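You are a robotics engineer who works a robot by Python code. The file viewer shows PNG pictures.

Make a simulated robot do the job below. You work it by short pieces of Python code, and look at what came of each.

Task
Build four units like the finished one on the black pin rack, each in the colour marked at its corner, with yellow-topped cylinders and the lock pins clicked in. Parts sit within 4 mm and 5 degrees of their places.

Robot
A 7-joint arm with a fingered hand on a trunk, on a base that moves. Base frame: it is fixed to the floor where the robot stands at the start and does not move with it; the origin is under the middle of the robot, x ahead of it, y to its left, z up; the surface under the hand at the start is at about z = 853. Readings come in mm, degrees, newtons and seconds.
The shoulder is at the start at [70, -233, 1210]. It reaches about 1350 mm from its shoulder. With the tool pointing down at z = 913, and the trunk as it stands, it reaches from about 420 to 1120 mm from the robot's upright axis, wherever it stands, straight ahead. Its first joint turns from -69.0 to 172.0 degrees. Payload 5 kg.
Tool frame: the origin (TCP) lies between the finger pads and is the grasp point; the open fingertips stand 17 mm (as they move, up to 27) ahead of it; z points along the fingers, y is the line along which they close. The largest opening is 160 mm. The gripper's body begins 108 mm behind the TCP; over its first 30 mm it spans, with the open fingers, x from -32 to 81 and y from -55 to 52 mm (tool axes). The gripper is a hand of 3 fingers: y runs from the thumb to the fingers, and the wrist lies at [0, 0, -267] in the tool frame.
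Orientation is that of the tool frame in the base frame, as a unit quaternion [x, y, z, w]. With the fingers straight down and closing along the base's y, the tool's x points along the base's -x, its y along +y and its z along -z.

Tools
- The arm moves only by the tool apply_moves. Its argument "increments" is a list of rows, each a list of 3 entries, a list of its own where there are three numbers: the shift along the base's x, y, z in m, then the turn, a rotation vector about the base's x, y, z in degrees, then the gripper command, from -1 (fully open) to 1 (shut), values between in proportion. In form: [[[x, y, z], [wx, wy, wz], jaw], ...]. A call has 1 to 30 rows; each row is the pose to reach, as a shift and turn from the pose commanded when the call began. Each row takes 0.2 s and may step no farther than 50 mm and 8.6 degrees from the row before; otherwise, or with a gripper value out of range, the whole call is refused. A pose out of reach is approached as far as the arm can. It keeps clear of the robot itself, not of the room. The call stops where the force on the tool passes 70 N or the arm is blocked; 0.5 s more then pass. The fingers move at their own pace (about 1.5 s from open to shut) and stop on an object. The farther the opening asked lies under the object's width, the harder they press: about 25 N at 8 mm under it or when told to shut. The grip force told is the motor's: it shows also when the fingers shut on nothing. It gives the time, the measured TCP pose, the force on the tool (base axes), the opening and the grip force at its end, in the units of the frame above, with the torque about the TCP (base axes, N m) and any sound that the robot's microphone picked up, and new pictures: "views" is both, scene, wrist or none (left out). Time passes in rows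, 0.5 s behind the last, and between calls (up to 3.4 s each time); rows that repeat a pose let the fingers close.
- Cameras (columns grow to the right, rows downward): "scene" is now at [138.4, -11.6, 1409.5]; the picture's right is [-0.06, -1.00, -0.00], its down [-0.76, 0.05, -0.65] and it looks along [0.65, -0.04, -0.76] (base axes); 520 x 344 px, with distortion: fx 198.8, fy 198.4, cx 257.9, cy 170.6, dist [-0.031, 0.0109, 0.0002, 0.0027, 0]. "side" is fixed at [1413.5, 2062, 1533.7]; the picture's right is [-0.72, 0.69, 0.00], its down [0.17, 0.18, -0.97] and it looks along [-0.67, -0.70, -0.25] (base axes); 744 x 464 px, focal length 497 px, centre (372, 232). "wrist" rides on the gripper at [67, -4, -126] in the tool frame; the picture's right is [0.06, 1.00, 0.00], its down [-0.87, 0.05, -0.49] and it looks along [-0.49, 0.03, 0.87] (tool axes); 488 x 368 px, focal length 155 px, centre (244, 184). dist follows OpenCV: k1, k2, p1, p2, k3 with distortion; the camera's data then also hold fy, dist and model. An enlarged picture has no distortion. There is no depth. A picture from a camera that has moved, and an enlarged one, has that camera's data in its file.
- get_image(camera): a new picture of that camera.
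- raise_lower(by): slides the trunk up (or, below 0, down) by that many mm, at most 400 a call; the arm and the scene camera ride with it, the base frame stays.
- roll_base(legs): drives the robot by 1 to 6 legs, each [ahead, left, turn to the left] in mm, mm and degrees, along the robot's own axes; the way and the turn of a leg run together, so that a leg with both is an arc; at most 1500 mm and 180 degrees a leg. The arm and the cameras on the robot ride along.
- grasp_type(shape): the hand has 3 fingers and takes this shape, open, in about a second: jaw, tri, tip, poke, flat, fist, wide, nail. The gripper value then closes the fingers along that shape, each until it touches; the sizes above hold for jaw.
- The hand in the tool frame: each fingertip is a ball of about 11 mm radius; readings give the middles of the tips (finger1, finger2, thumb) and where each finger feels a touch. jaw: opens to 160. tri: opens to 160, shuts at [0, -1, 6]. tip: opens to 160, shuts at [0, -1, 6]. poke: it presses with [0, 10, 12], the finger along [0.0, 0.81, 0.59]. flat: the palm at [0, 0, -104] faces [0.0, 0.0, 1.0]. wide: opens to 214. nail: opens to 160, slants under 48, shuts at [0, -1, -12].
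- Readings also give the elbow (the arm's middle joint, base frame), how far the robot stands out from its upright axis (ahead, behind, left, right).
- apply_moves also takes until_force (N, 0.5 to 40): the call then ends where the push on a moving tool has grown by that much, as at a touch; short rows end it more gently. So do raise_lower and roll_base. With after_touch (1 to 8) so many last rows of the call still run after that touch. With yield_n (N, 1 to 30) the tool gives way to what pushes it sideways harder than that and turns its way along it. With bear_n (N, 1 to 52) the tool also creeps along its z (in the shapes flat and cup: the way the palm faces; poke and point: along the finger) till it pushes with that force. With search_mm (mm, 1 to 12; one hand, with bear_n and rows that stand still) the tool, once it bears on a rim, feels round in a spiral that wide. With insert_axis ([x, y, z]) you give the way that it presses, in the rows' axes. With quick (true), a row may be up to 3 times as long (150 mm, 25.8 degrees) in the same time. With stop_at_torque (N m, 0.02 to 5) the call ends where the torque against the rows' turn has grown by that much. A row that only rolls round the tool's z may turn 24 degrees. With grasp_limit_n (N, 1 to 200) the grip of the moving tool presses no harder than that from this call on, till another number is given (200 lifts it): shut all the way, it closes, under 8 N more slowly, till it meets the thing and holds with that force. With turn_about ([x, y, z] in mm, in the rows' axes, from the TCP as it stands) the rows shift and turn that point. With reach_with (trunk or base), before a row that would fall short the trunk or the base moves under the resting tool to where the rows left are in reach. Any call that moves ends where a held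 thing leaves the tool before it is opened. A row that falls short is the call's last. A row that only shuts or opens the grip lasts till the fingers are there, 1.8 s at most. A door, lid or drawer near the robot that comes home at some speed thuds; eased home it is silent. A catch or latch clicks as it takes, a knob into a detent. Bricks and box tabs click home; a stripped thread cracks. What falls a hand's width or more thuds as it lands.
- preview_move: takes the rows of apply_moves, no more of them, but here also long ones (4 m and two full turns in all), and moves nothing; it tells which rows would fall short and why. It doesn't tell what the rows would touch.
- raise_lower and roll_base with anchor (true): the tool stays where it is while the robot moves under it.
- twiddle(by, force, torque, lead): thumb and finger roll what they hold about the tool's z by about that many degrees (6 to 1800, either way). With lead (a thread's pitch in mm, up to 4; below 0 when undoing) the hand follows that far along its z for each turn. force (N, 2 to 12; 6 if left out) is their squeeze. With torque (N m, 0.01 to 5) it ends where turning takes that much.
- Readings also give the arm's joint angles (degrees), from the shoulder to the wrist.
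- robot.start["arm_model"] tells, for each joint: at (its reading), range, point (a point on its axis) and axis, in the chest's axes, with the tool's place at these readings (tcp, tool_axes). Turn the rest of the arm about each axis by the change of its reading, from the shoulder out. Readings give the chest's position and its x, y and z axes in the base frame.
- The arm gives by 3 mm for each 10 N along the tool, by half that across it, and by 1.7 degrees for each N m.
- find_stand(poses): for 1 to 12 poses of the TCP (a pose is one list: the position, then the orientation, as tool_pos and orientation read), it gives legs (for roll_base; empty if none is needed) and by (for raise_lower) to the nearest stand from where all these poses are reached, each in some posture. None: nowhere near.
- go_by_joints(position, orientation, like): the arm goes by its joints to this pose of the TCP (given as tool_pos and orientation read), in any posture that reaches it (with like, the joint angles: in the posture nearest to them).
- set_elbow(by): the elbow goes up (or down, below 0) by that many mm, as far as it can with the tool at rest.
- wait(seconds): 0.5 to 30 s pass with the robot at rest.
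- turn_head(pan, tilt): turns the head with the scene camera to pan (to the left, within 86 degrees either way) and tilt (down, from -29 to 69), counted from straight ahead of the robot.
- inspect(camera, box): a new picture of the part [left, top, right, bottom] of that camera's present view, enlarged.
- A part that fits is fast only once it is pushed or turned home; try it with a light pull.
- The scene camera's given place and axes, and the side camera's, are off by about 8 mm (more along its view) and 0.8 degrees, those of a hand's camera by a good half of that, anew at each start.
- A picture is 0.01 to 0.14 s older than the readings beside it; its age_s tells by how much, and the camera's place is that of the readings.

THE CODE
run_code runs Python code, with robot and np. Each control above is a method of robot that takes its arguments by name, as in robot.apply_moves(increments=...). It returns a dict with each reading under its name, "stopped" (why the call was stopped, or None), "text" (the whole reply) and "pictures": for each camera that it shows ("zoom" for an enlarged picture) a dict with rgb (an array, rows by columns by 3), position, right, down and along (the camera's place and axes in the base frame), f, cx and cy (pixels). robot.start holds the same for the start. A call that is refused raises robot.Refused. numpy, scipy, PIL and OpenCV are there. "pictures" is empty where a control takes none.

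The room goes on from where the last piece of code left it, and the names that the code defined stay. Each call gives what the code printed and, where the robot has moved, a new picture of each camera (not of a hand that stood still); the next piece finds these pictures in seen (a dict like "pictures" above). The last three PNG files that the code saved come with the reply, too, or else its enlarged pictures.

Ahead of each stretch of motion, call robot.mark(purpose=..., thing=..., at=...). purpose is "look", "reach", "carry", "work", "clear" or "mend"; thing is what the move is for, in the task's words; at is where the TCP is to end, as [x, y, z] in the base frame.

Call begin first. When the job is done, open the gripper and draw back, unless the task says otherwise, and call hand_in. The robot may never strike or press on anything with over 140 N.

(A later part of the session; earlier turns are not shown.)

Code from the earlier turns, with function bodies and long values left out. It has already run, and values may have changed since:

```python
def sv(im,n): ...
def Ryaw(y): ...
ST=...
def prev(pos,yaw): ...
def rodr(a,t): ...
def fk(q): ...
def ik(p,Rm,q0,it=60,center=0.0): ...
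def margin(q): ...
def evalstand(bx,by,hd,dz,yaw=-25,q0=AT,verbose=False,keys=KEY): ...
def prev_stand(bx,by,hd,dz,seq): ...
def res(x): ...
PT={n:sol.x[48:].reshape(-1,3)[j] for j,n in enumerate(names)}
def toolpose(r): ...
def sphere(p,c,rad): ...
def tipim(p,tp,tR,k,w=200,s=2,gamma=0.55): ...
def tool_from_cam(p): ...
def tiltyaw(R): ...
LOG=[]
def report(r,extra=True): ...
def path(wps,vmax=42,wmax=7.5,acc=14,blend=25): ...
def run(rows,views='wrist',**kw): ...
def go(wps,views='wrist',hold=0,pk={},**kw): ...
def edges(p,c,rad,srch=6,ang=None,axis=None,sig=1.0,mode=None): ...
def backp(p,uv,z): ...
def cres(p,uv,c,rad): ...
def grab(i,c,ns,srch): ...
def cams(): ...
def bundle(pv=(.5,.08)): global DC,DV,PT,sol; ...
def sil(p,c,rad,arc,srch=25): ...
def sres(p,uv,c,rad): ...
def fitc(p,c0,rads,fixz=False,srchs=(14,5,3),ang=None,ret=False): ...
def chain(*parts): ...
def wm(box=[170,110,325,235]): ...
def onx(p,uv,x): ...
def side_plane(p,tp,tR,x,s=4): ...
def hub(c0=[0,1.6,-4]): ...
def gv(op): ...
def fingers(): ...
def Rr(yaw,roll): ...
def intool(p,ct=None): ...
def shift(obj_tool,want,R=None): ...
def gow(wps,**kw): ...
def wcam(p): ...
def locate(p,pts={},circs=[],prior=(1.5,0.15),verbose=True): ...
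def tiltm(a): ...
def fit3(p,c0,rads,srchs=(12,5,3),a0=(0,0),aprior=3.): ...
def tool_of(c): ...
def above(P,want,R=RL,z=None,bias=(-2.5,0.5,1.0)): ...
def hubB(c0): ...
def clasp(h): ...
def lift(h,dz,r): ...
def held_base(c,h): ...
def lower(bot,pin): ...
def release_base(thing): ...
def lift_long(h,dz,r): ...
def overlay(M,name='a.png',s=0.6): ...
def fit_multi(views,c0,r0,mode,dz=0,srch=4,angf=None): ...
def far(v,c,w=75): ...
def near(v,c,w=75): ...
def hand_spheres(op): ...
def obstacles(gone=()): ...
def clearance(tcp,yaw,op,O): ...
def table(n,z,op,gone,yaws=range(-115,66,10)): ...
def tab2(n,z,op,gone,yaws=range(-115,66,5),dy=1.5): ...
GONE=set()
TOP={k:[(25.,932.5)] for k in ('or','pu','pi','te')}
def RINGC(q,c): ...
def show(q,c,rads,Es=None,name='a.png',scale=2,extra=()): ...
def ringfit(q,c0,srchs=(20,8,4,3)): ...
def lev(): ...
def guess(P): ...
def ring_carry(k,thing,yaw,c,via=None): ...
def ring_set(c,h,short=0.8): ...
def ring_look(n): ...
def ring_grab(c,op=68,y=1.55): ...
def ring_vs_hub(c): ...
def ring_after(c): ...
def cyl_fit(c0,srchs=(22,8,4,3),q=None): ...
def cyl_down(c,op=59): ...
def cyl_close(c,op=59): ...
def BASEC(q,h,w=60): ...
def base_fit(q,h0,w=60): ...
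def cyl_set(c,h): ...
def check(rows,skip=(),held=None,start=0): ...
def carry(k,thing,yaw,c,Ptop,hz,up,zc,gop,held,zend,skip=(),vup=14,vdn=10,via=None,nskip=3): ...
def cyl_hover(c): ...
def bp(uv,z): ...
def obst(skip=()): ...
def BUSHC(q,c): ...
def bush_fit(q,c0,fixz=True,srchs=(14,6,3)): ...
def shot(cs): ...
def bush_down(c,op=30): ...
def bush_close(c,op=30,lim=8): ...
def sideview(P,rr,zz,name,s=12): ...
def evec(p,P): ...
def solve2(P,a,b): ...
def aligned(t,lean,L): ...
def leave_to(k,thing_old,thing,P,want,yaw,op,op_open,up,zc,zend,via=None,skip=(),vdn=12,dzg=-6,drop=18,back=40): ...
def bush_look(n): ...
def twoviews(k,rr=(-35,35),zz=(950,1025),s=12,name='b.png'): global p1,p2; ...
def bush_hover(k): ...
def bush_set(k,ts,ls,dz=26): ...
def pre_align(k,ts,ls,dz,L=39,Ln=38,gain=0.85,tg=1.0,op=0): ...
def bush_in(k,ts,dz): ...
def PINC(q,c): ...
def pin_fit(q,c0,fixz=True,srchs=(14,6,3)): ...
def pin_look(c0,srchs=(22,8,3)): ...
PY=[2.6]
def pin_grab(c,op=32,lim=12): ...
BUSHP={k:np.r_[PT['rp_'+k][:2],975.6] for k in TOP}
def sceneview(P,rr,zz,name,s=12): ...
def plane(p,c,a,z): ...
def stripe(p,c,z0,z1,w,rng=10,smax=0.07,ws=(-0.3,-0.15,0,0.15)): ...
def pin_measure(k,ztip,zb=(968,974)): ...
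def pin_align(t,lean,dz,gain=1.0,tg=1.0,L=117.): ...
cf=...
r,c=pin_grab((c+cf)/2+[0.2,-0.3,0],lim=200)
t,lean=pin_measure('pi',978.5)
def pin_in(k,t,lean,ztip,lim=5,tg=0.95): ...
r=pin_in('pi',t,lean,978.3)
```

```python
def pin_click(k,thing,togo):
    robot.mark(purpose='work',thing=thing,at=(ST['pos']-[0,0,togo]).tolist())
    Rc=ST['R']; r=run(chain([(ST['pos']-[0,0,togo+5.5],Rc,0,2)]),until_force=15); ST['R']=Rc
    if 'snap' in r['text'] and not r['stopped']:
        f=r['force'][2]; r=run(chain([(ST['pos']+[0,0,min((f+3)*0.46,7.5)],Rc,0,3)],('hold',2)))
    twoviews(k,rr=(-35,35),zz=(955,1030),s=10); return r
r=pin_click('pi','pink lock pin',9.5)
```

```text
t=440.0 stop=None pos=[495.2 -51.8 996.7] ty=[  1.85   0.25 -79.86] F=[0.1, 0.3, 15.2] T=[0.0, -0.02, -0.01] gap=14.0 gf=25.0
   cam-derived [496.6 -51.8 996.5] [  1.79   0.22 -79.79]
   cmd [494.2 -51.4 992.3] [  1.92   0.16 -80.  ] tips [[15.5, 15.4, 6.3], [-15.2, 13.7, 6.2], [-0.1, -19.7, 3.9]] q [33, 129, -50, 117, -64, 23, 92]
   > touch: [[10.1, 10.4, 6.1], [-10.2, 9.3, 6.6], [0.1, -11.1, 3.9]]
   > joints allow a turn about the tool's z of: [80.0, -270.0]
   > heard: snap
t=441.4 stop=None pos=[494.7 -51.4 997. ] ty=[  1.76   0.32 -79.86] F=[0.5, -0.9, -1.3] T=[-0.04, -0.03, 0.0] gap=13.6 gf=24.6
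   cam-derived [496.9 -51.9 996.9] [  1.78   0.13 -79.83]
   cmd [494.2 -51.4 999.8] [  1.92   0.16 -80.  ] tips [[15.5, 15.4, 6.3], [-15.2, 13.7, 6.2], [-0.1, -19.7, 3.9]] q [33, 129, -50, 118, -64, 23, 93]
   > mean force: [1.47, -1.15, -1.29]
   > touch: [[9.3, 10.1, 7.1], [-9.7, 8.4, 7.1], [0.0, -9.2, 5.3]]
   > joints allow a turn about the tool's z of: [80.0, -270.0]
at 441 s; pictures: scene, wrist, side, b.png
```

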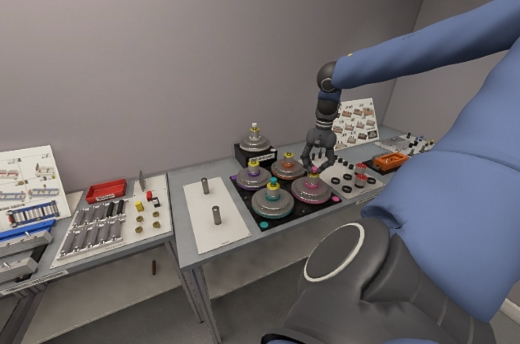

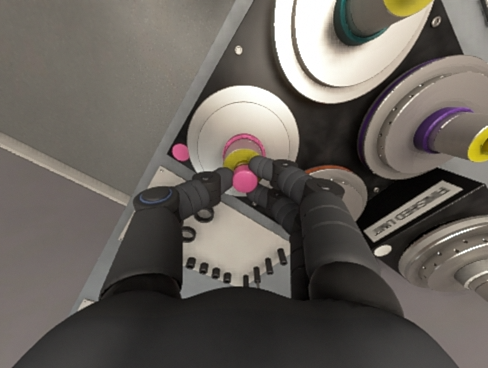

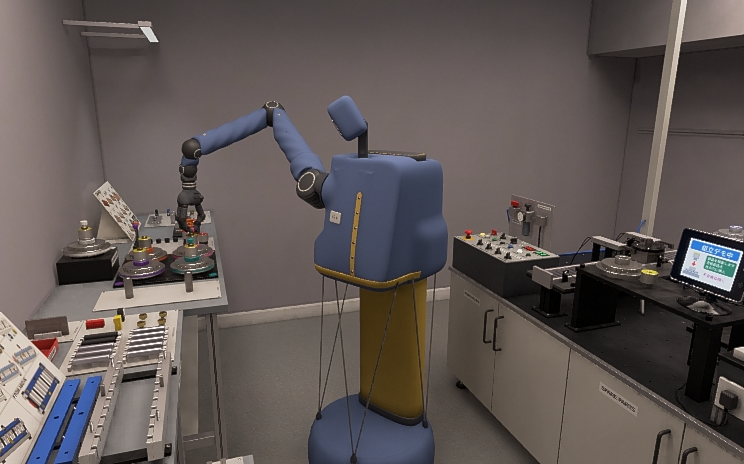

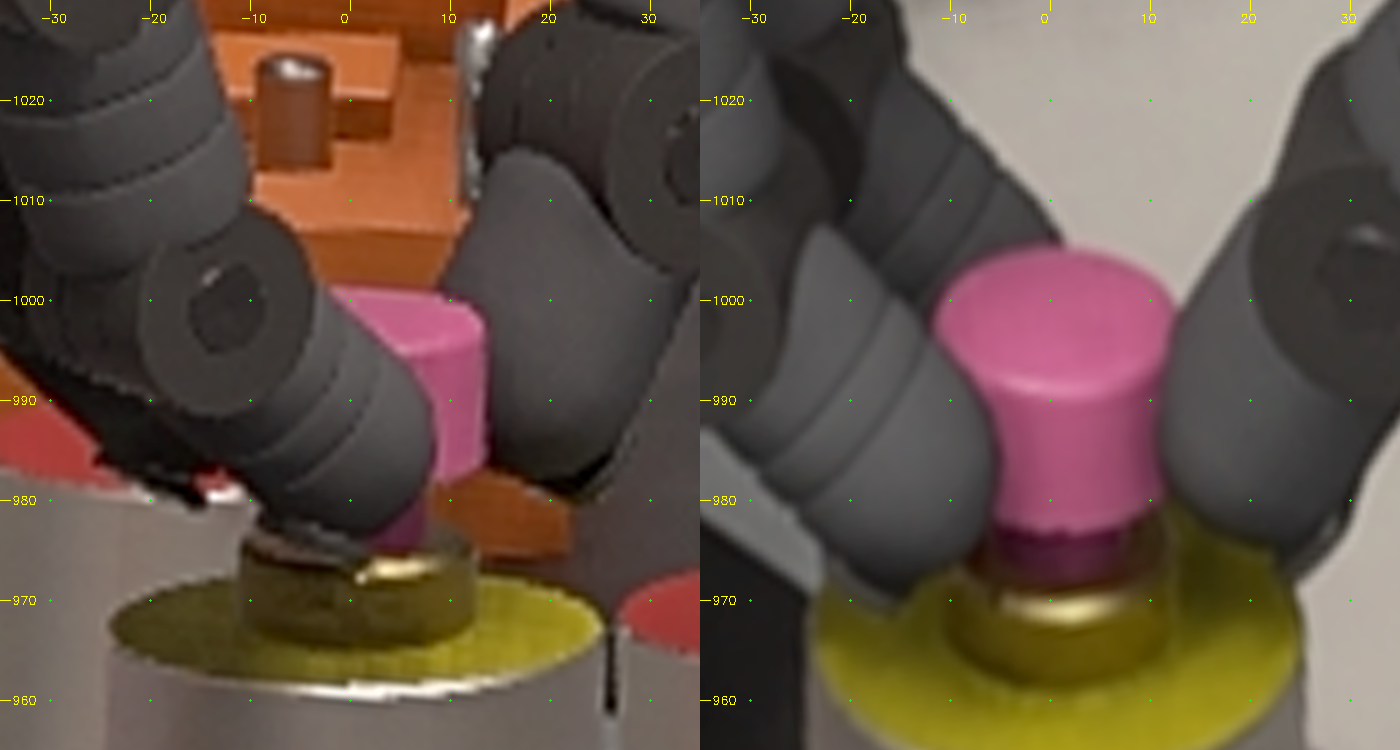

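```python
TOP['pi'].append((12.5,997.7))
if leave_to('pi','pink lock pin','purple lock pin',PT['P_pu'],[0,2.0,27],-80,32,32,36,1042,1024,dzg=0,drop=15,back=30): q,c,cf=pin_look(guess(PT['P_pu']))
```

```text
rows 18 clear (np.float64(15.5), 'P_pu', 15, 'hand')
rows 18 clear (np.float64(15.5), 'P_pu', 15, 'hand')
t=442.7 stop=None pos=[494.2 -51.2 997.3] ty=[  1.76   0.32 -79.93] F=[0.3, -0.4, -0.2] T=[0.0, 0.0, 0.03] gap=34.0 gf=0.1
   cmd [494.2 -51.4 999.8] [  1.92   0.16 -80.  ] tips [[14.4, 27.2, 5.6], [-15.5, 26.4, 5.6], [-0.8, -28.0, 3.9]] q [33, 129, -50, 118, -64, 23, 93]
   > mean force: [0.71, -0.78, -0.24]
   > joints allow a turn about the tool's z of: [80.0, -270.0]
t=447.1 stop=None pos=[ 618.6 -398.5  999.9] ty=[  0.79   0.23 -79.86] F=[0.5, 0.9, -0.1] T=[-0.04, -0.03, -0.04] gap=33.7 gf=0.1
   cam-derived [ 619.1 -399.  1000.3] [  0.74   0.13 -79.72]
   cmd [ 617.5 -398.  1000.7] [  0.79   0.14 -80.  ] tips [[14.4, 27.2, 5.6], [-15.5, 26.4, 5.6], [-0.8, -28.0, 3.9]] q [-22, 117, -28, 49, -64, 52, 56]
   > mean force: [-0.18, -0.14, 0.0]
   > joints allow a turn about the tool's z of: [130.0, -340.0]
pin [-0.96  1.4  27.  ] (np.float64(0.5), [43, 28])
pin [-1.48  1.42 28.18] (np.float64(0.23), [43, 28])
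at 447 s; pictures: scene, wrist, side, a.png
```

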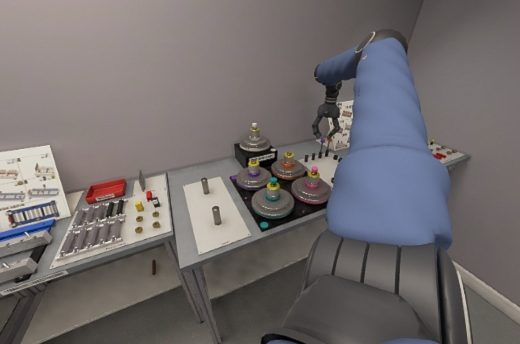

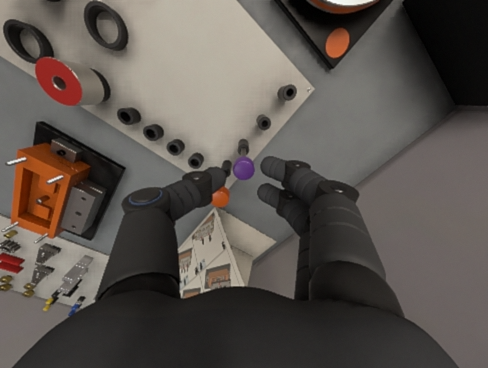

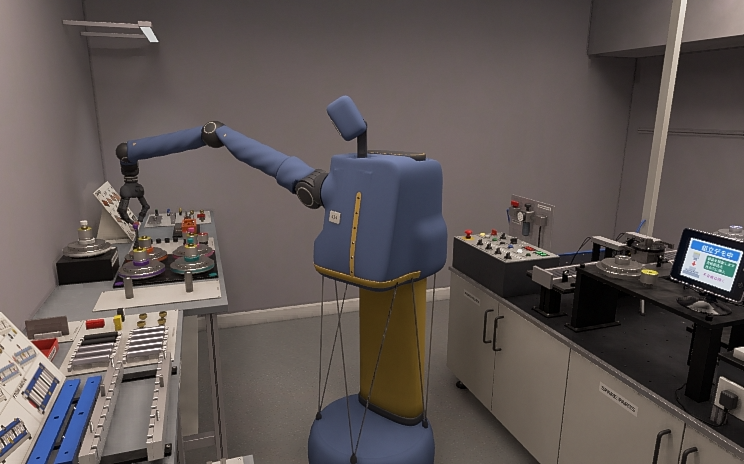

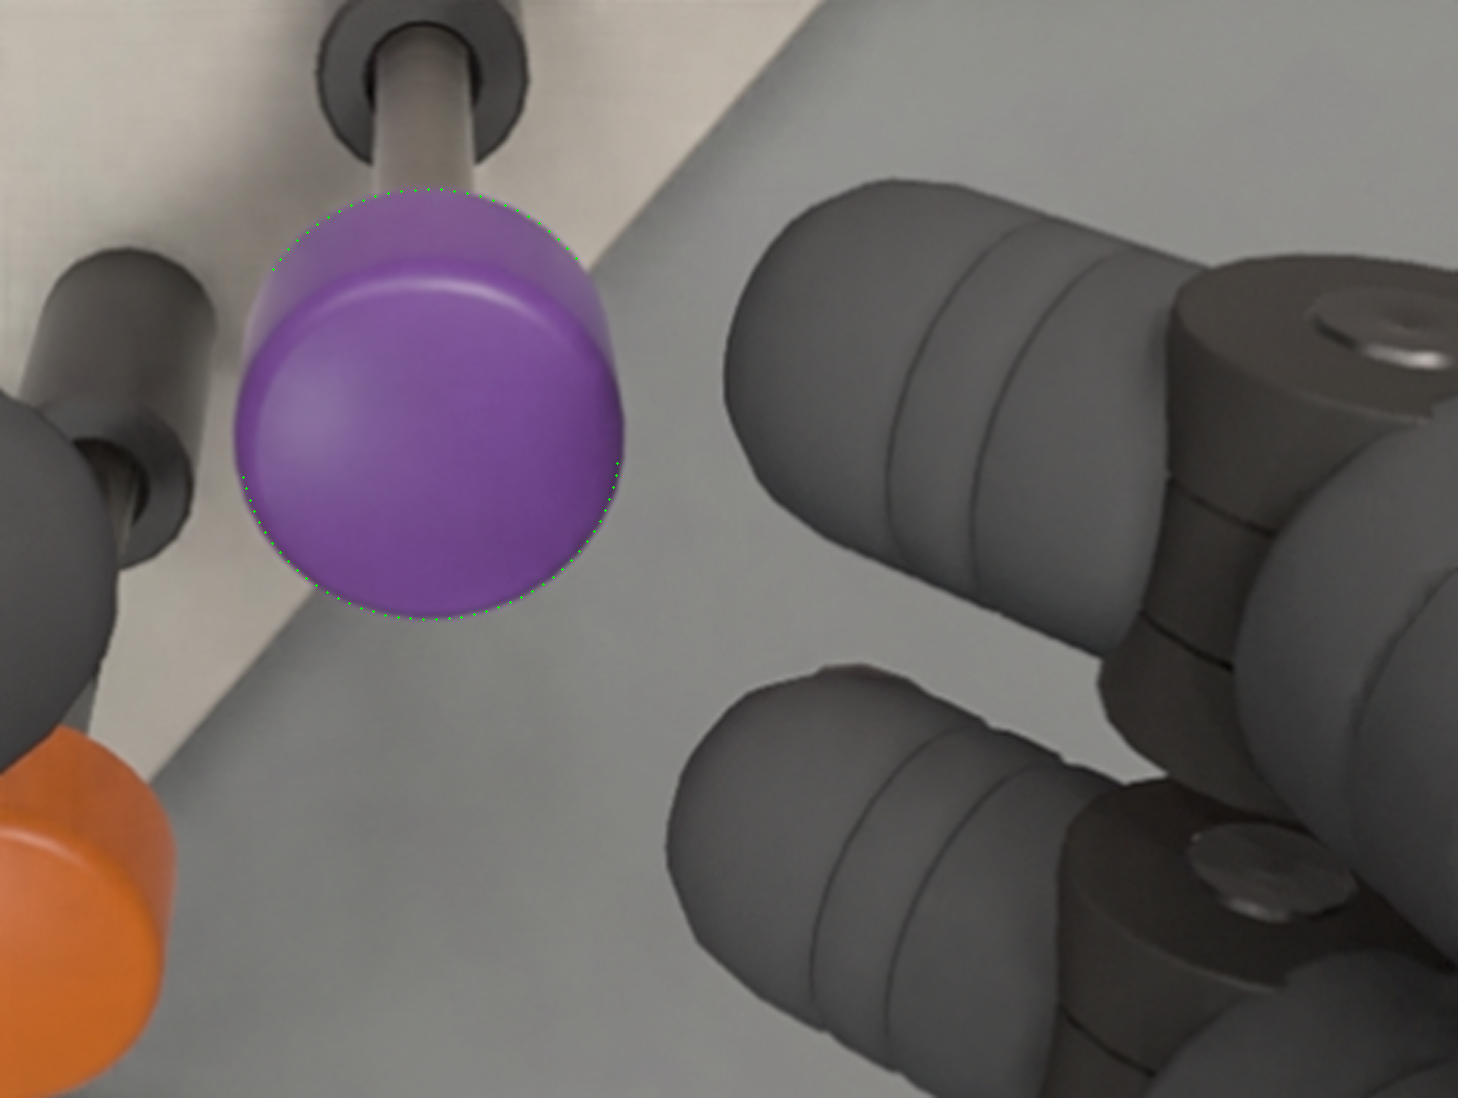

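```python
PY[0]=1.7
r,c=pin_grab((c+cf)/2,lim=200)
if 10<r['finger_gap']<17:
    GONE.add('P_pu')
    if carry('pu','purple lock pin',-80,c,BUSHP['pu'],125,95,1113,0,(4,117.5,13),998.,skip=('P_pu',),vup=14,vdn=5):
        twoviews('pu',rr=(-28,28),zz=(955,1115),s=8); t,lean=pin_measure('pu',985)
for e in LOG[-14:]: print(round(e[0]),(e[1]-e[3]).round(1))
```

```text
t=448.3 stop=None pos=[ 617.1 -399.8  972.5] ty=[  0.54   0.29 -79.86] F=[0.6, -0.6, 0.3] T=[-0.02, -0.02, 0.04] gap=33.7 gf=0.1
   cam-derived [ 619.1 -399.2  971.7] [  0.4    0.28 -79.72]
   cmd [ 617.4 -399.2  973.1] [  0.79   0.14 -80.  ] tips [[14.4, 27.2, 5.6], [-15.5, 26.4, 5.6], [-0.8, -28.0, 3.9]] q [-22, 115, -26, 49, -63, 50, 57]
   > joints allow a turn about the tool's z of: [130.0, -340.0]
pin [-1.17  2.35  0.  ] (np.float64(0.25), [43, 28])
pin [-0.97  2.34 -0.38] (np.float64(0.26), [43, 28])
t=449.8 stop=None pos=[ 617.5 -400.9  973.7] ty=[  0.54   0.29 -79.86] F=[-0.2, -0.8, 0.3] T=[0.0, -0.01, -0.01] gap=16.1 gf=15.0
   cam-derived [ 620.1 -401.3  973.5] [  0.48   0.29 -79.63]
   cmd [ 618.2 -400.2  973.1] [  0.79   0.14 -80.  ] tips [[15.8, 18.4, 6.1], [-15.3, 14.9, 6.2], [0.3, -20.0, 3.7]] q [-23, 115, -26, 49, -63, 50, 57]
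   > touch: [[8.9, 11.5, 5.8], [-9.5, 9.0, 5.9], [1.4, -9.3, 4.7]]
   > joints allow a turn about the tool's z of: [130.0, -340.0]
pin [ 0.55  1.91 -0.19] (np.float64(0.26), [43, 23])
pin [0.44 1.9  0.03] (np.float64(0.25), [43, 23])
rows 24 clear (np.float64(7.5), 'u_pu', 23, 'part')
t=455.3 stop=None pos=[ 753.7   40.8 1102.1] ty=[  0.54   0.29 -79.86] F=[0.1, 0.4, -1.3] T=[0.03, 0.0, -0.02] gap=14.6 gf=25.4
   cam-derived [ 756.1   41.  1101.7] [  0.66   0.13 -79.84]
   cmd [ 752.3   41.8 1102.6] [  0.79   0.14 -80.  ] tips [[15.8, 18.4, 6.1], [-14.9, 14.5, 4.6], [-0.6, -16.5, 4.5]] q [-7, 128, -4, 99, -70, 35, 103]
   > mean force: [0.14, 0.25, -0.35]
   > touch: [[9.8, 12.1, 6.1], [-9.4, 10.2, 5.1], [1.5, -9.4, 3.7]]
   > joints allow a turn about the tool's z of: [70.0, -280.0]
  shaft -0.51 slope -0.0120 w 7.90 | bush -0.20 w 23.60
  shaft 0.94 slope -0.0310 w 7.90 | bush -0.05 w 23.75
tip [-0.11 -1.35] lean [-1.17 -1.36]
419 [ 0.5  0.3 -0.1]
424 [-0.8 -0.4  2.1]
425 [-0.2  0.5  0.5]
427 [ 0.3 -0.8  1.1]
432 [ 2.4 -1.6 -1.6]
433 [ 1.5  0.  -1.8]
438 [ 1.6 -0.4 -0.2]
440 [ 1.  -0.4  4.4]
441 [ 0.5  0.  -2.8]
443 [ 0.   0.2 -2.5]
447 [ 1.1 -0.5 -0.8]
448 [-0.3 -0.6 -0.6]
450 [-0.7 -0.7  0.6]
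455 [ 1.4 -1.  -0.5]
at 455 s; pictures: scene, wrist, side, a.png, b.png
```

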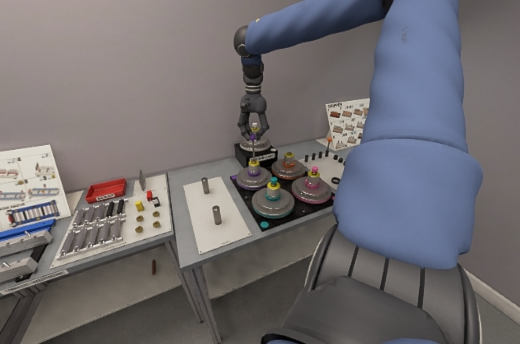

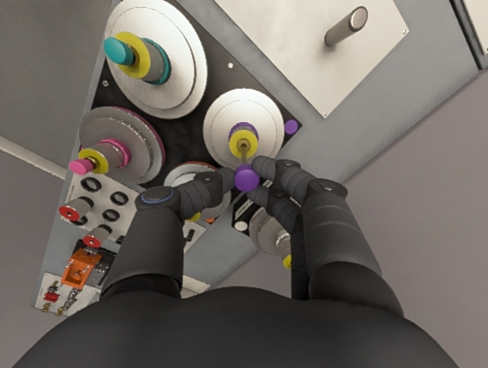

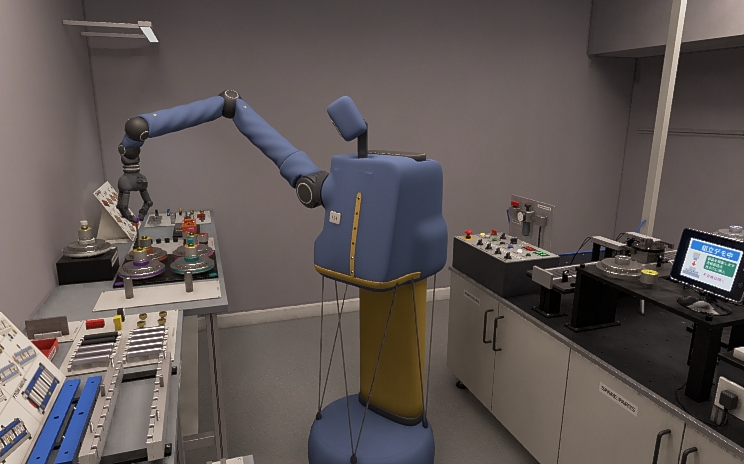

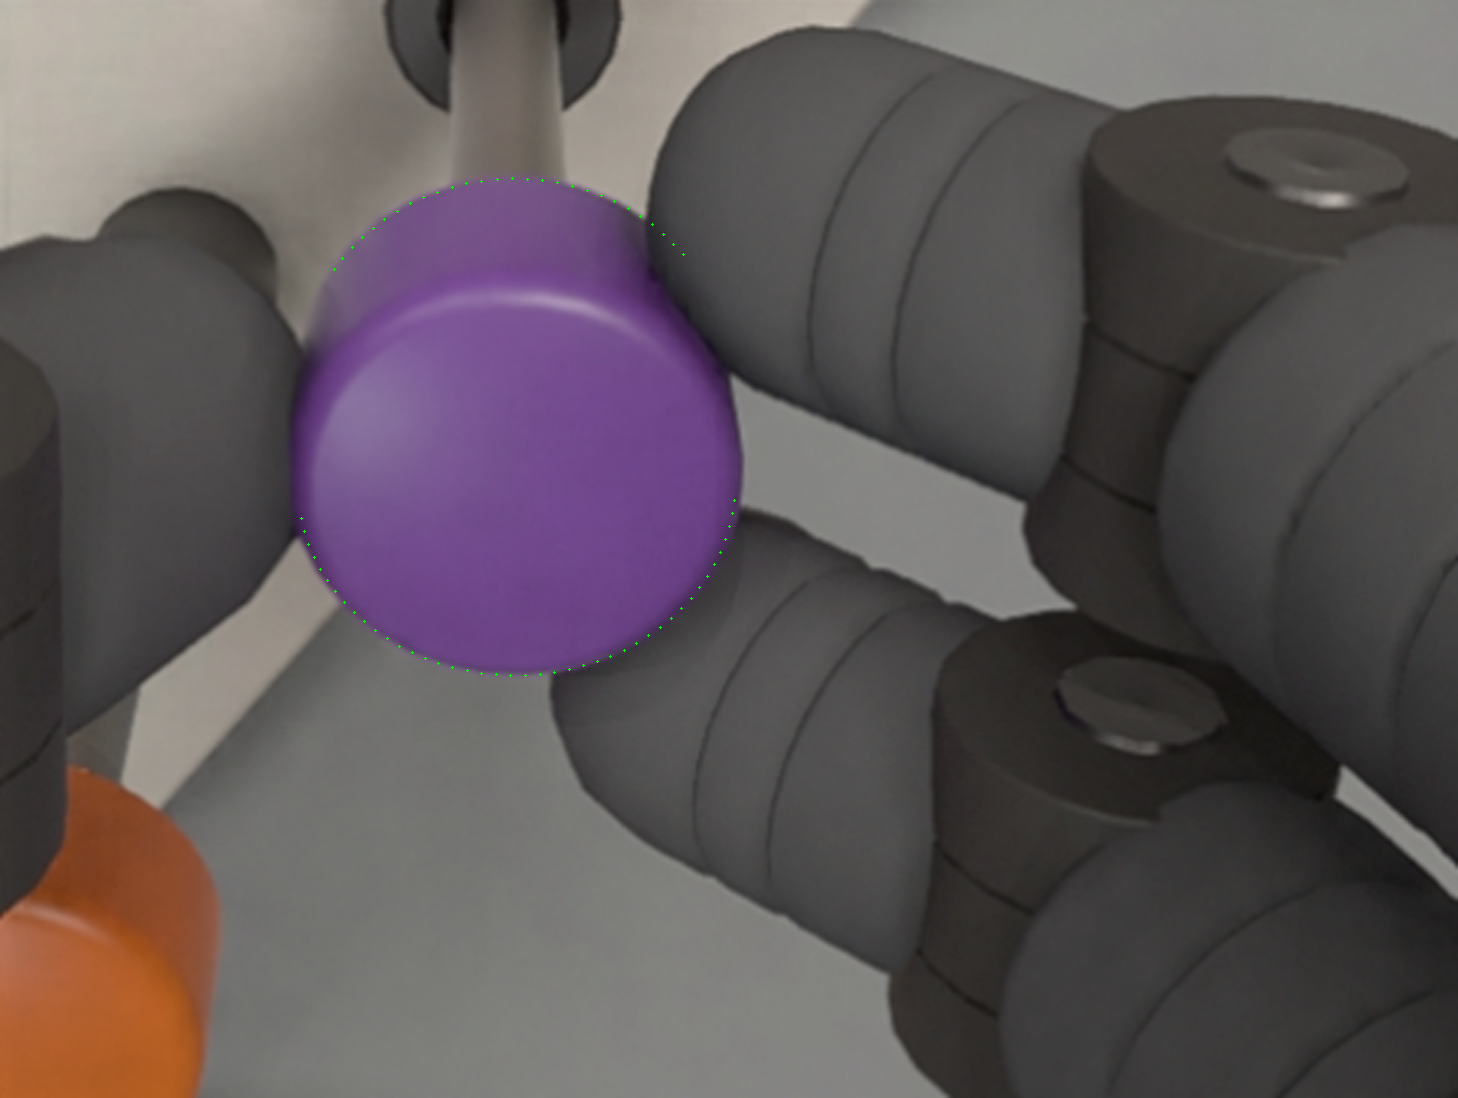

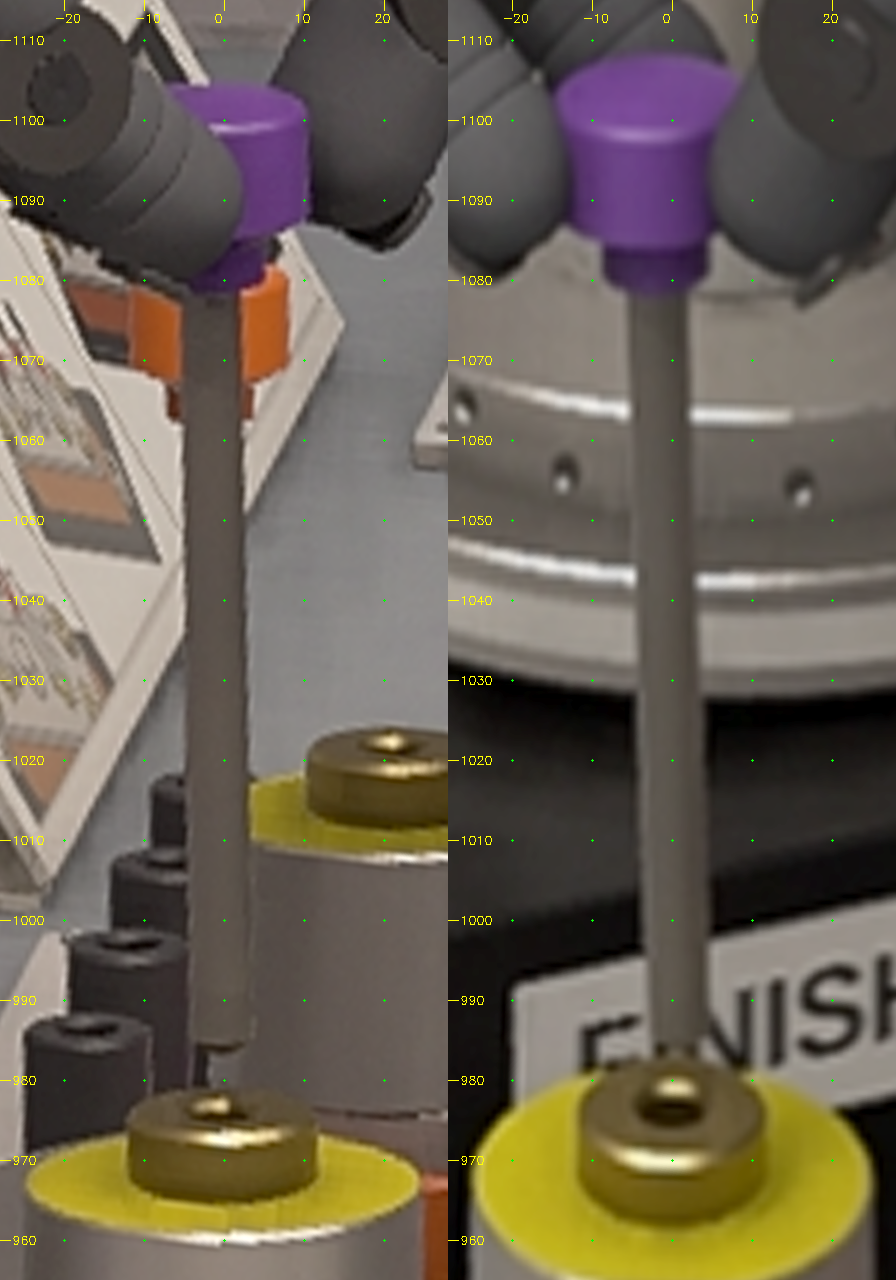

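```python
pin_align(t-np.array([1.1,-0.4]),lean,6.0,gain=0.85,tg=1.0)
twoviews('pu',rr=(-28,28),zz=(955,1115),s=8); t,lean=pin_measure('pu',978.5)
```

```text
t=456.4 stop=None pos=[ 751.9   39.9 1095.4] ty=[  1.59   1.36 -79.84] F=[0.2, 0.5, -0.8] T=[0.01, 0.0, 0.02] gap=14.6 gf=25.4
   cam-derived [ 752.6   39.3 1094.1] [  1.55   1.45 -79.71]
   cmd [ 751.5   40.4 1096.6] [  1.78   1.29 -79.99] tips [[15.8, 18.4, 6.1], [-14.9, 14.5, 4.6], [-0.6, -16.5, 4.5]] q [-6, 126, -4, 100, -70, 34, 103]
   > touch: [[9.9, 11.9, 5.8], [-8.4, 11.0, 5.2], [0.8, -9.1, 3.5]]
   > joints allow a turn about the tool's z of: [70.0, -290.0]
  shaft -0.48 slope -0.0060 w 8.05 | bush -0.20 w 23.60
  shaft 0.47 slope -0.0060 w 7.90 | bush -0.10 w 23.60
tip [ 0.02 -0.86] lean [-0.39 -0.08]
at 456 s; pictures: scene, wrist, side, b.png
```

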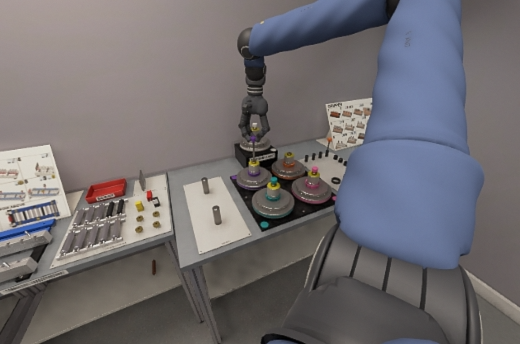

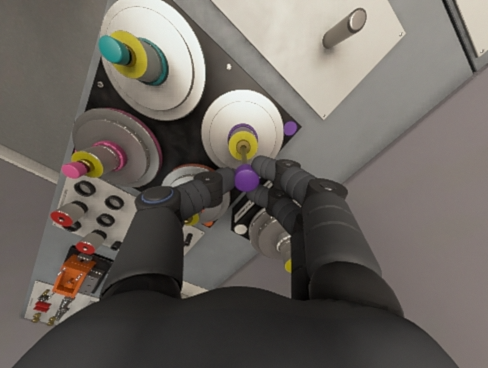

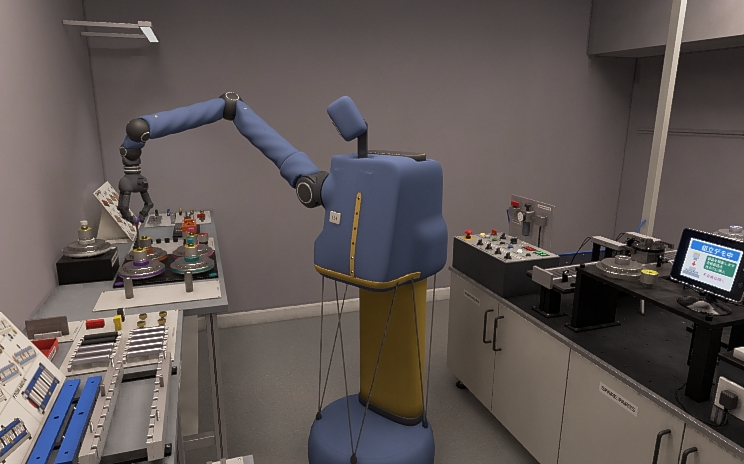

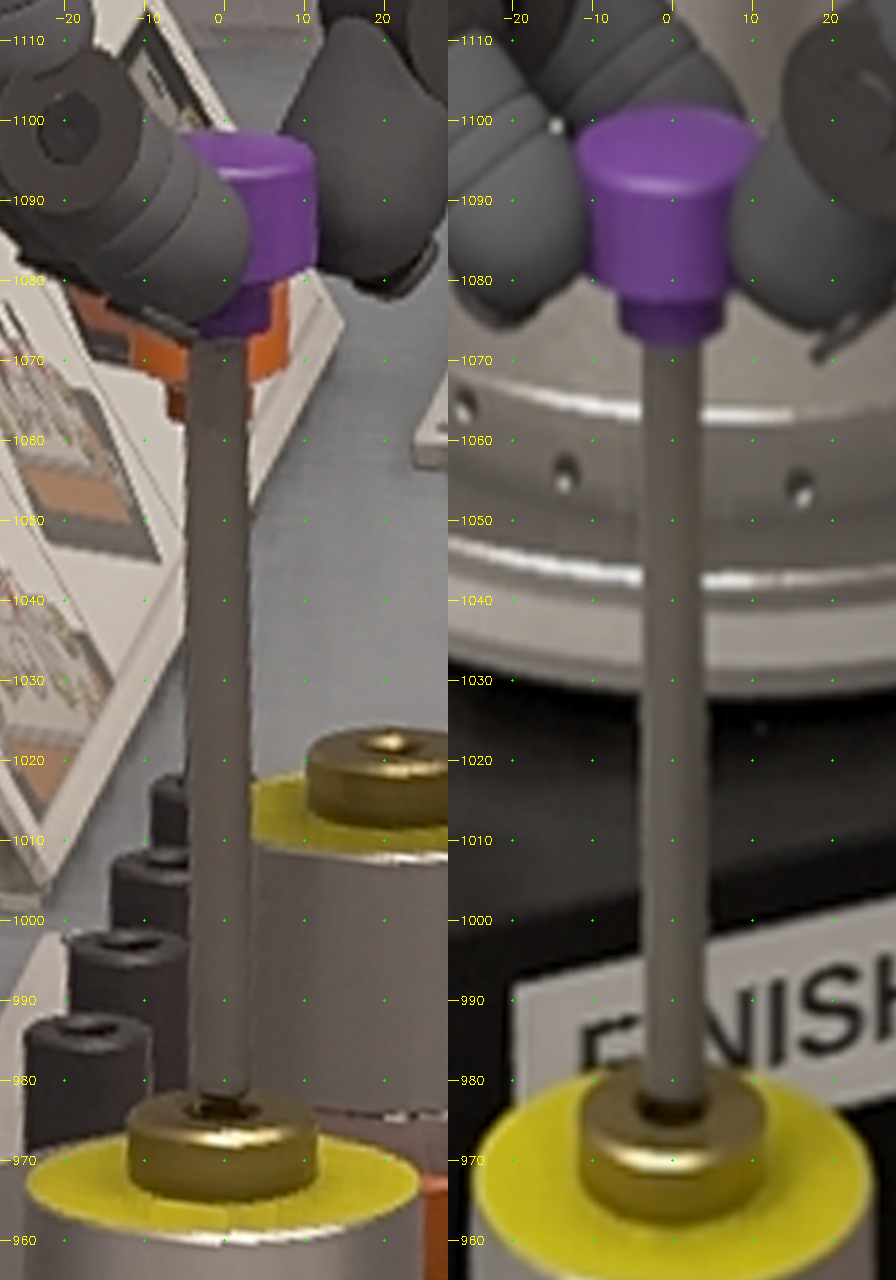

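```python
r=pin_in('pu',t,lean,978.4,tg=0.85)
if not r['stopped']: r=pin_click('pu','purple lock pin',9.3)
else: twoviews('pu',rr=(-35,35),zz=(955,1060),s=10)
```

```text
t=461.4 stop=None pos=[ 751.3   41.8 1007.7] ty=[  1.51   1.27 -79.85] F=[0.8, -0.5, 1.1] T=[-0.04, 0.01, -0.03] gap=14.7 gf=25.3
   cam-derived [ 753.5   41.3 1007.9] [  1.55   1.35 -79.68]
   cmd [ 750.9   41.  1007.2] [  2.05   1.35 -79.99] tips [[14.7, 16.5, 5.9], [-14.6, 14.1, 5.0], [-0.6, -16.5, 4.5]] q [-9, 121, -5, 102, -66, 27, 106]
   > touch: [[10.2, 12.3, 6.0], [-9.1, 9.9, 4.7], [1.4, -9.1, 3.7]]
   > joints allow a turn about the tool's z of: [70.0, -290.0]
tip about 889.0
t=463.3 stop=None pos=[751.5  41.8 997.8] ty=[  1.57   1.52 -79.84] F=[0.7, 0.2, 9.4] T=[-0.02, -0.04, -0.03] gap=14.7 gf=25.3
   cam-derived [752.9  41.  996.4] [  1.61   1.26 -79.67]
   cmd [750.9  41.  992.4] [  2.05   1.35 -79.99] tips [[14.7, 16.5, 5.9], [-14.6, 14.1, 5.0], [-0.6, -16.5, 4.5]] q [-9, 121, -6, 102, -65, 26, 106]
   > touch: [[9.8, 12.2, 6.0], [-9.2, 10.6, 4.7], [0.8, -8.9, 3.4]]
   > joints allow a turn about the tool's z of: [70.0, -290.0]
   > heard: snap
t=464.6 stop=None pos=[750.6  39.8 998.6] ty=[  1.5    1.43 -79.84] F=[-0.1, -1.2, -3.5] T=[-0.06, -0.02, 0.0] gap=14.7 gf=25.0
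   cam-derived [753.6  40.6 998.5] [  1.48   1.32 -79.65]
   cmd [750.9  41.  998.1] [  2.05   1.35 -79.99] tips [[15.0, 17.7, 5.8], [-15.7, 15.4, 7.0], [0.6, -18.0, 3.8]] q [-9, 121, -5, 103, -65, 26, 106]
   > mean force: [-0.07, -0.53, -1.87]
   > touch: [[10.3, 11.8, 6.3], [-9.1, 11.0, 6.6], [1.1, -9.4, 5.1]]
   > joints allow a turn about the tool's z of: [70.0, -290.0]
at 465 s; pictures: scene, wrist, side, b.png
```

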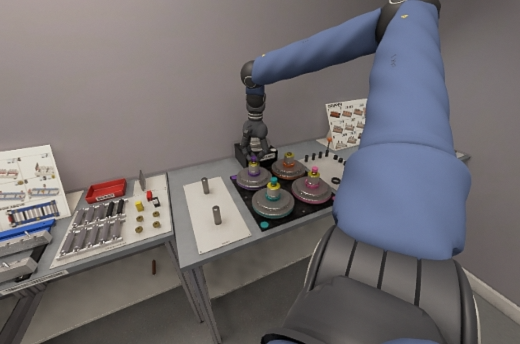

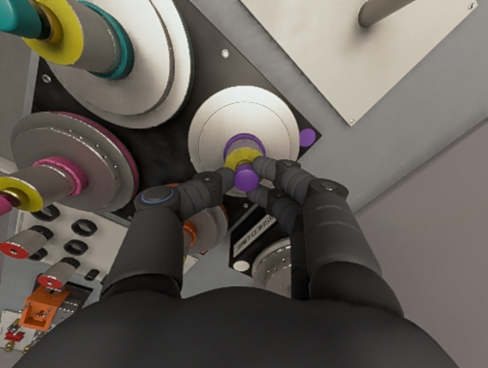

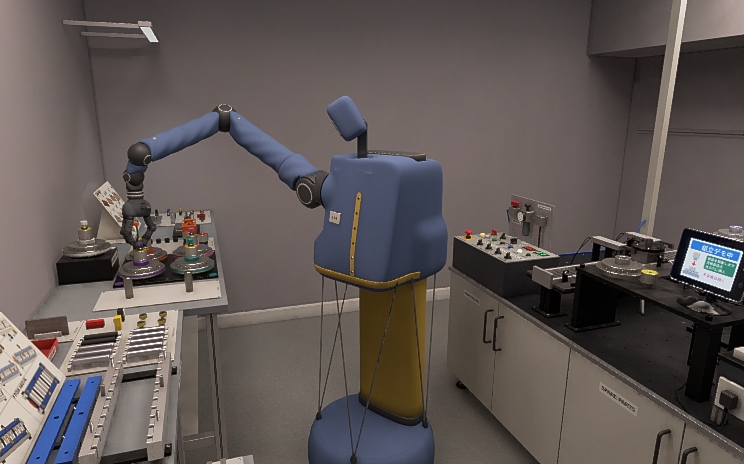

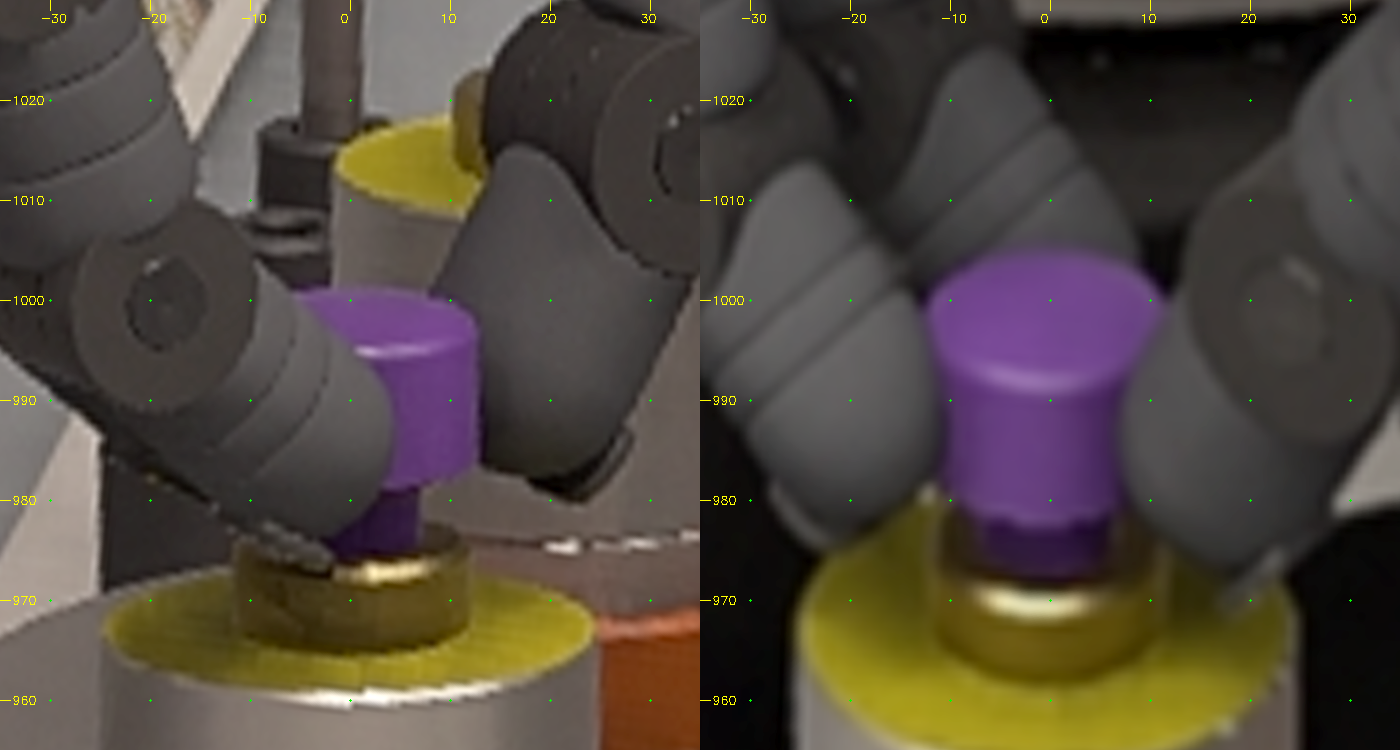

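```python
TOP['pu'].append((12.5,997.7))
if leave_to('pu','purple lock pin','orange lock pin',PT['P_or'],[0,1.7,27],-80,32,32,36,1042,1024,dzg=0,drop=15,back=30): q,c,cf=pin_look(guess(PT['P_or']))
```

```text
rows 21 clear (np.float64(15.7), 'P_or', 20, 'hand')
rows 21 clear (np.float64(13.8), 'u_pu', 3, 'hand')
t=465.8 stop=None pos=[ 751.9   42.1 1001. ] ty=[  1.5    1.43 -79.84] F=[0.0, -0.6, 0.2] T=[-0.01, 0.0, 0.01] gap=33.4 gf=0.1
   cmd [750.9  41.  998.1] [  2.05   1.35 -79.99] tips [[14.9, 27.1, 5.4], [-14.6, 26.5, 6.2], [-0.3, -27.8, 3.6]] q [-9, 121, -5, 102, -65, 26, 106]
   > mean force: [0.39, -0.62, -1.11]
   > joints allow a turn about the tool's z of: [70.0, -290.0]
t=470.6 stop=None pos=[ 597.1 -443.6 1000.8] ty=[  0.87   0.32 -79.61] F=[0.9, -0.3, -0.5] T=[0.01, 0.02, 0.03] gap=33.8 gf=0.0
   cam-derived [ 598.4 -443.9 1002. ] [  0.77   0.36 -79.58]
   cmd [ 596.4 -442.9 1000.7] [  0.79   0.14 -80.  ] tips [[14.9, 27.1, 5.4], [-14.6, 26.5, 6.2], [-0.3, -28.4, 4.5]] q [-30, 116, -30, 40, -58, 62, 55]
   > mean force: [-0.25, 0.1, -0.15]
   > joints allow a turn about the tool's z of: [140.0, -340.0]
pin [-0.93  0.84 27.  ] (np.float64(0.5), [43, 28])
pin [-1.42  0.86 28.16] (np.float64(0.23), [43, 28])
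at 471 s; pictures: scene, wrist, side, a.png
```

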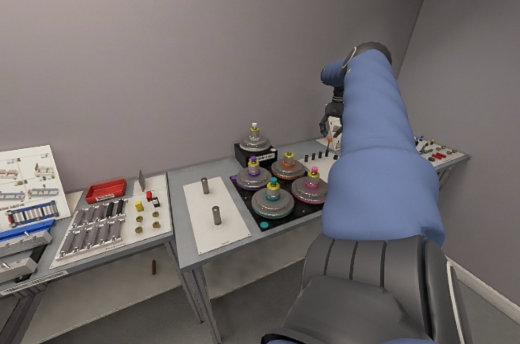

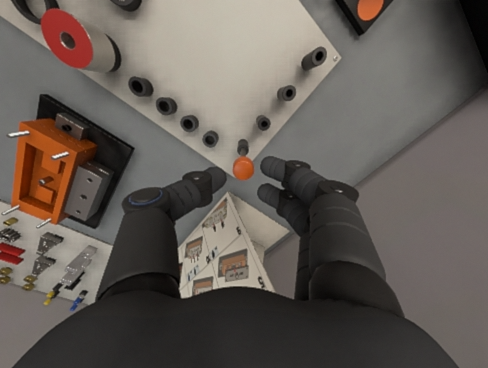

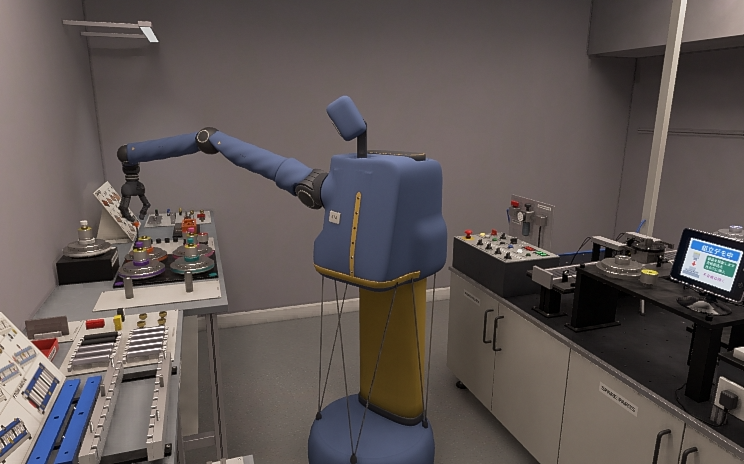

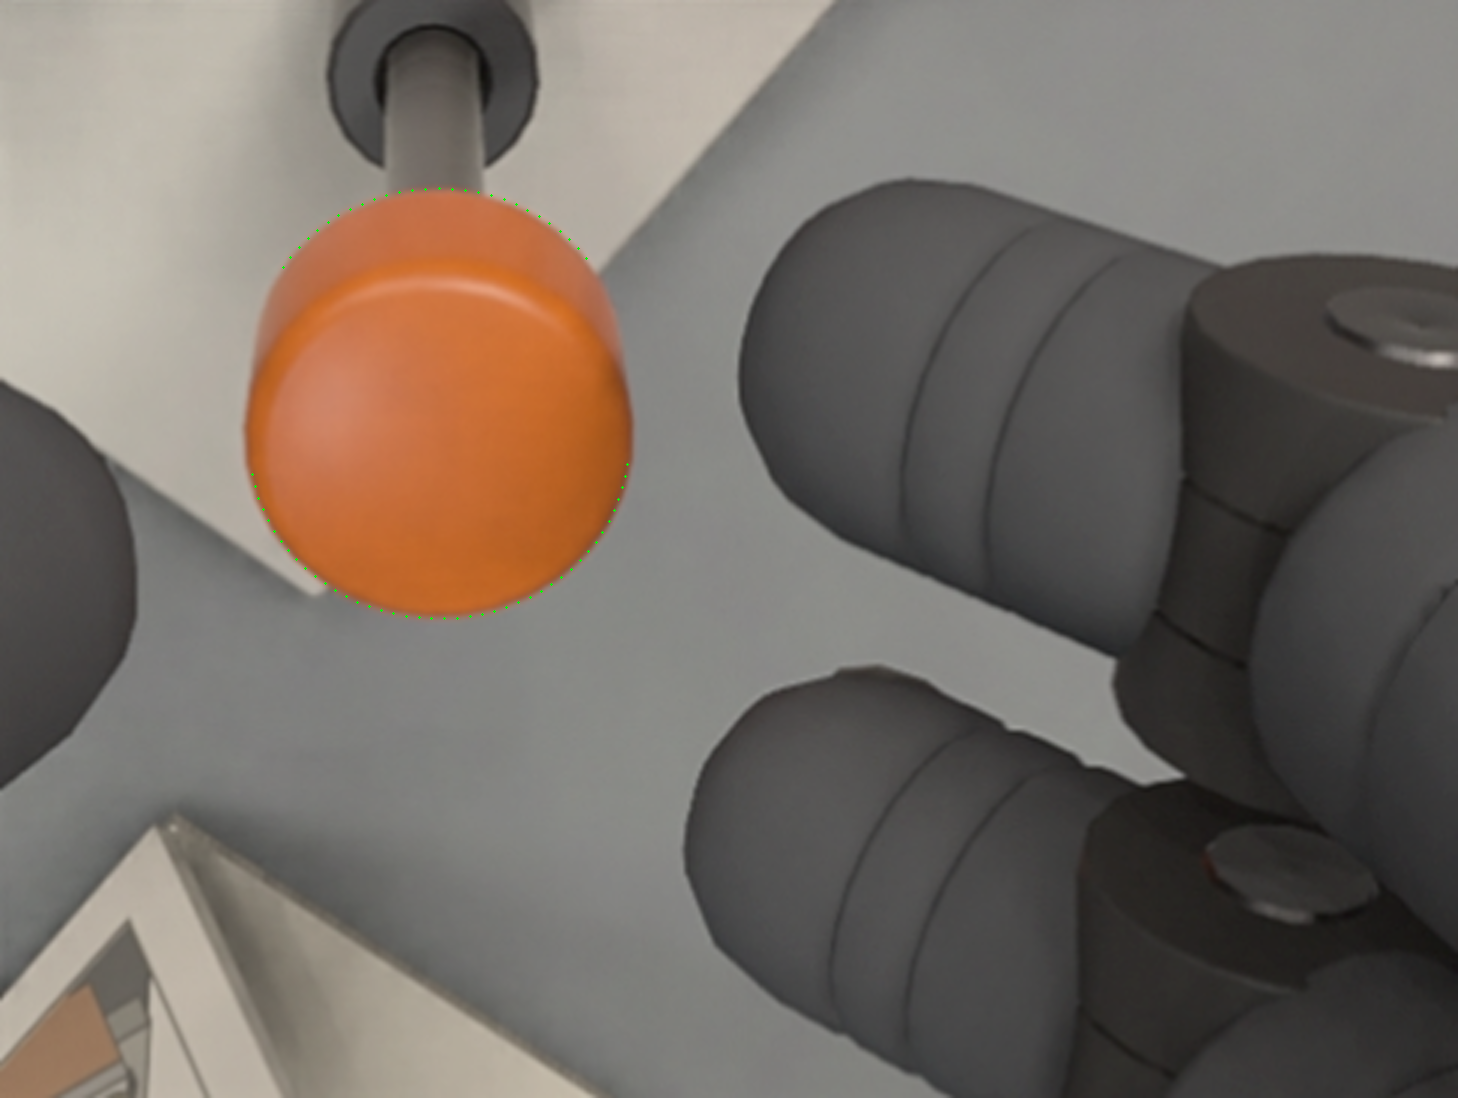

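```python
r,c=pin_grab((c+cf)/2+[-0.3,0.3,0],lim=200)
pv=robot.preview_move(increments=[[[0,0,0.05],[0,0,0],1.],[[0,0,0.095],[0,0,0],1.],[[0.012,0.05,0.14],[0,0,0],1.]]); print(pv['text'][:200])
if 10<r['finger_gap']<17.5 and pv['text'].startswith('every row'):
    GONE.add('P_or')
    if carry('or','orange lock pin',-80,c,BUSHP['or'],125,80,1112,0,(4,117.5,13),998.,skip=('P_or',),vup=14,vdn=5):
        twoviews('or',rr=(-28,28),zz=(955,1115),s=8); t,lean=pin_measure('or',985)
```

```text
t=471.7 stop=None pos=[ 596.9 -444.3  972.4] ty=[  0.69   0.47 -79.7 ] F=[0.0, -0.3, -0.4] T=[0.0, -0.02, -0.02] gap=33.8 gf=0.0
   cam-derived [ 598.5 -444.3  971.9] [  0.69   0.36 -79.52]
   cmd [ 596.1 -444.5  973.1] [  0.79   0.14 -80.  ] tips [[14.9, 27.1, 5.4], [-14.6, 26.5, 6.2], [-0.3, -28.4, 4.5]] q [-31, 114, -28, 40, -57, 60, 56]
   > joints allow a turn about the tool's z of: [140.0, -340.0]
pin [-1.45  2.02  0.  ] (np.float64(0.93), [40, 28])
pin [-0.41  1.71 -2.01] (np.float64(0.24), [43, 28])
t=473.2 stop=None pos=[ 599.4 -445.8  973.5] ty=[  0.69   0.47 -79.7 ] F=[0.8, -0.1, 0.7] T=[0.0, 0.0, -0.01] gap=18.7 gf=0.0
   cam-derived [ 599.4 -446.4  972.2] [  0.77   0.27 -79.53]
   cmd [ 596.5 -445.4  973.1] [  0.79   0.14 -80.  ] tips [[15.2, 20.6, 5.6], [-14.9, 14.4, 6.8], [0.1, -22.7, 5.2]] q [-32, 114, -28, 40, -57, 60, 56]
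   > joints allow a turn about the tool's z of: [140.0, -340.0]
pin [ 1.78  1.08 -1.01] (np.float64(0.25), [43, 26])
pin [ 1.82  1.08 -1.09] (np.float64(0.25), [43, 26])
every row is in reach
fingertips at the last pose, as now bent (base frame): [[626.0, -377.0, 1107.0], [626.0, -408.0, 1107.0], [586.0, -400.0, 1108.0]]
at 473 s; pictures: scene, wrist, side, a.png
```

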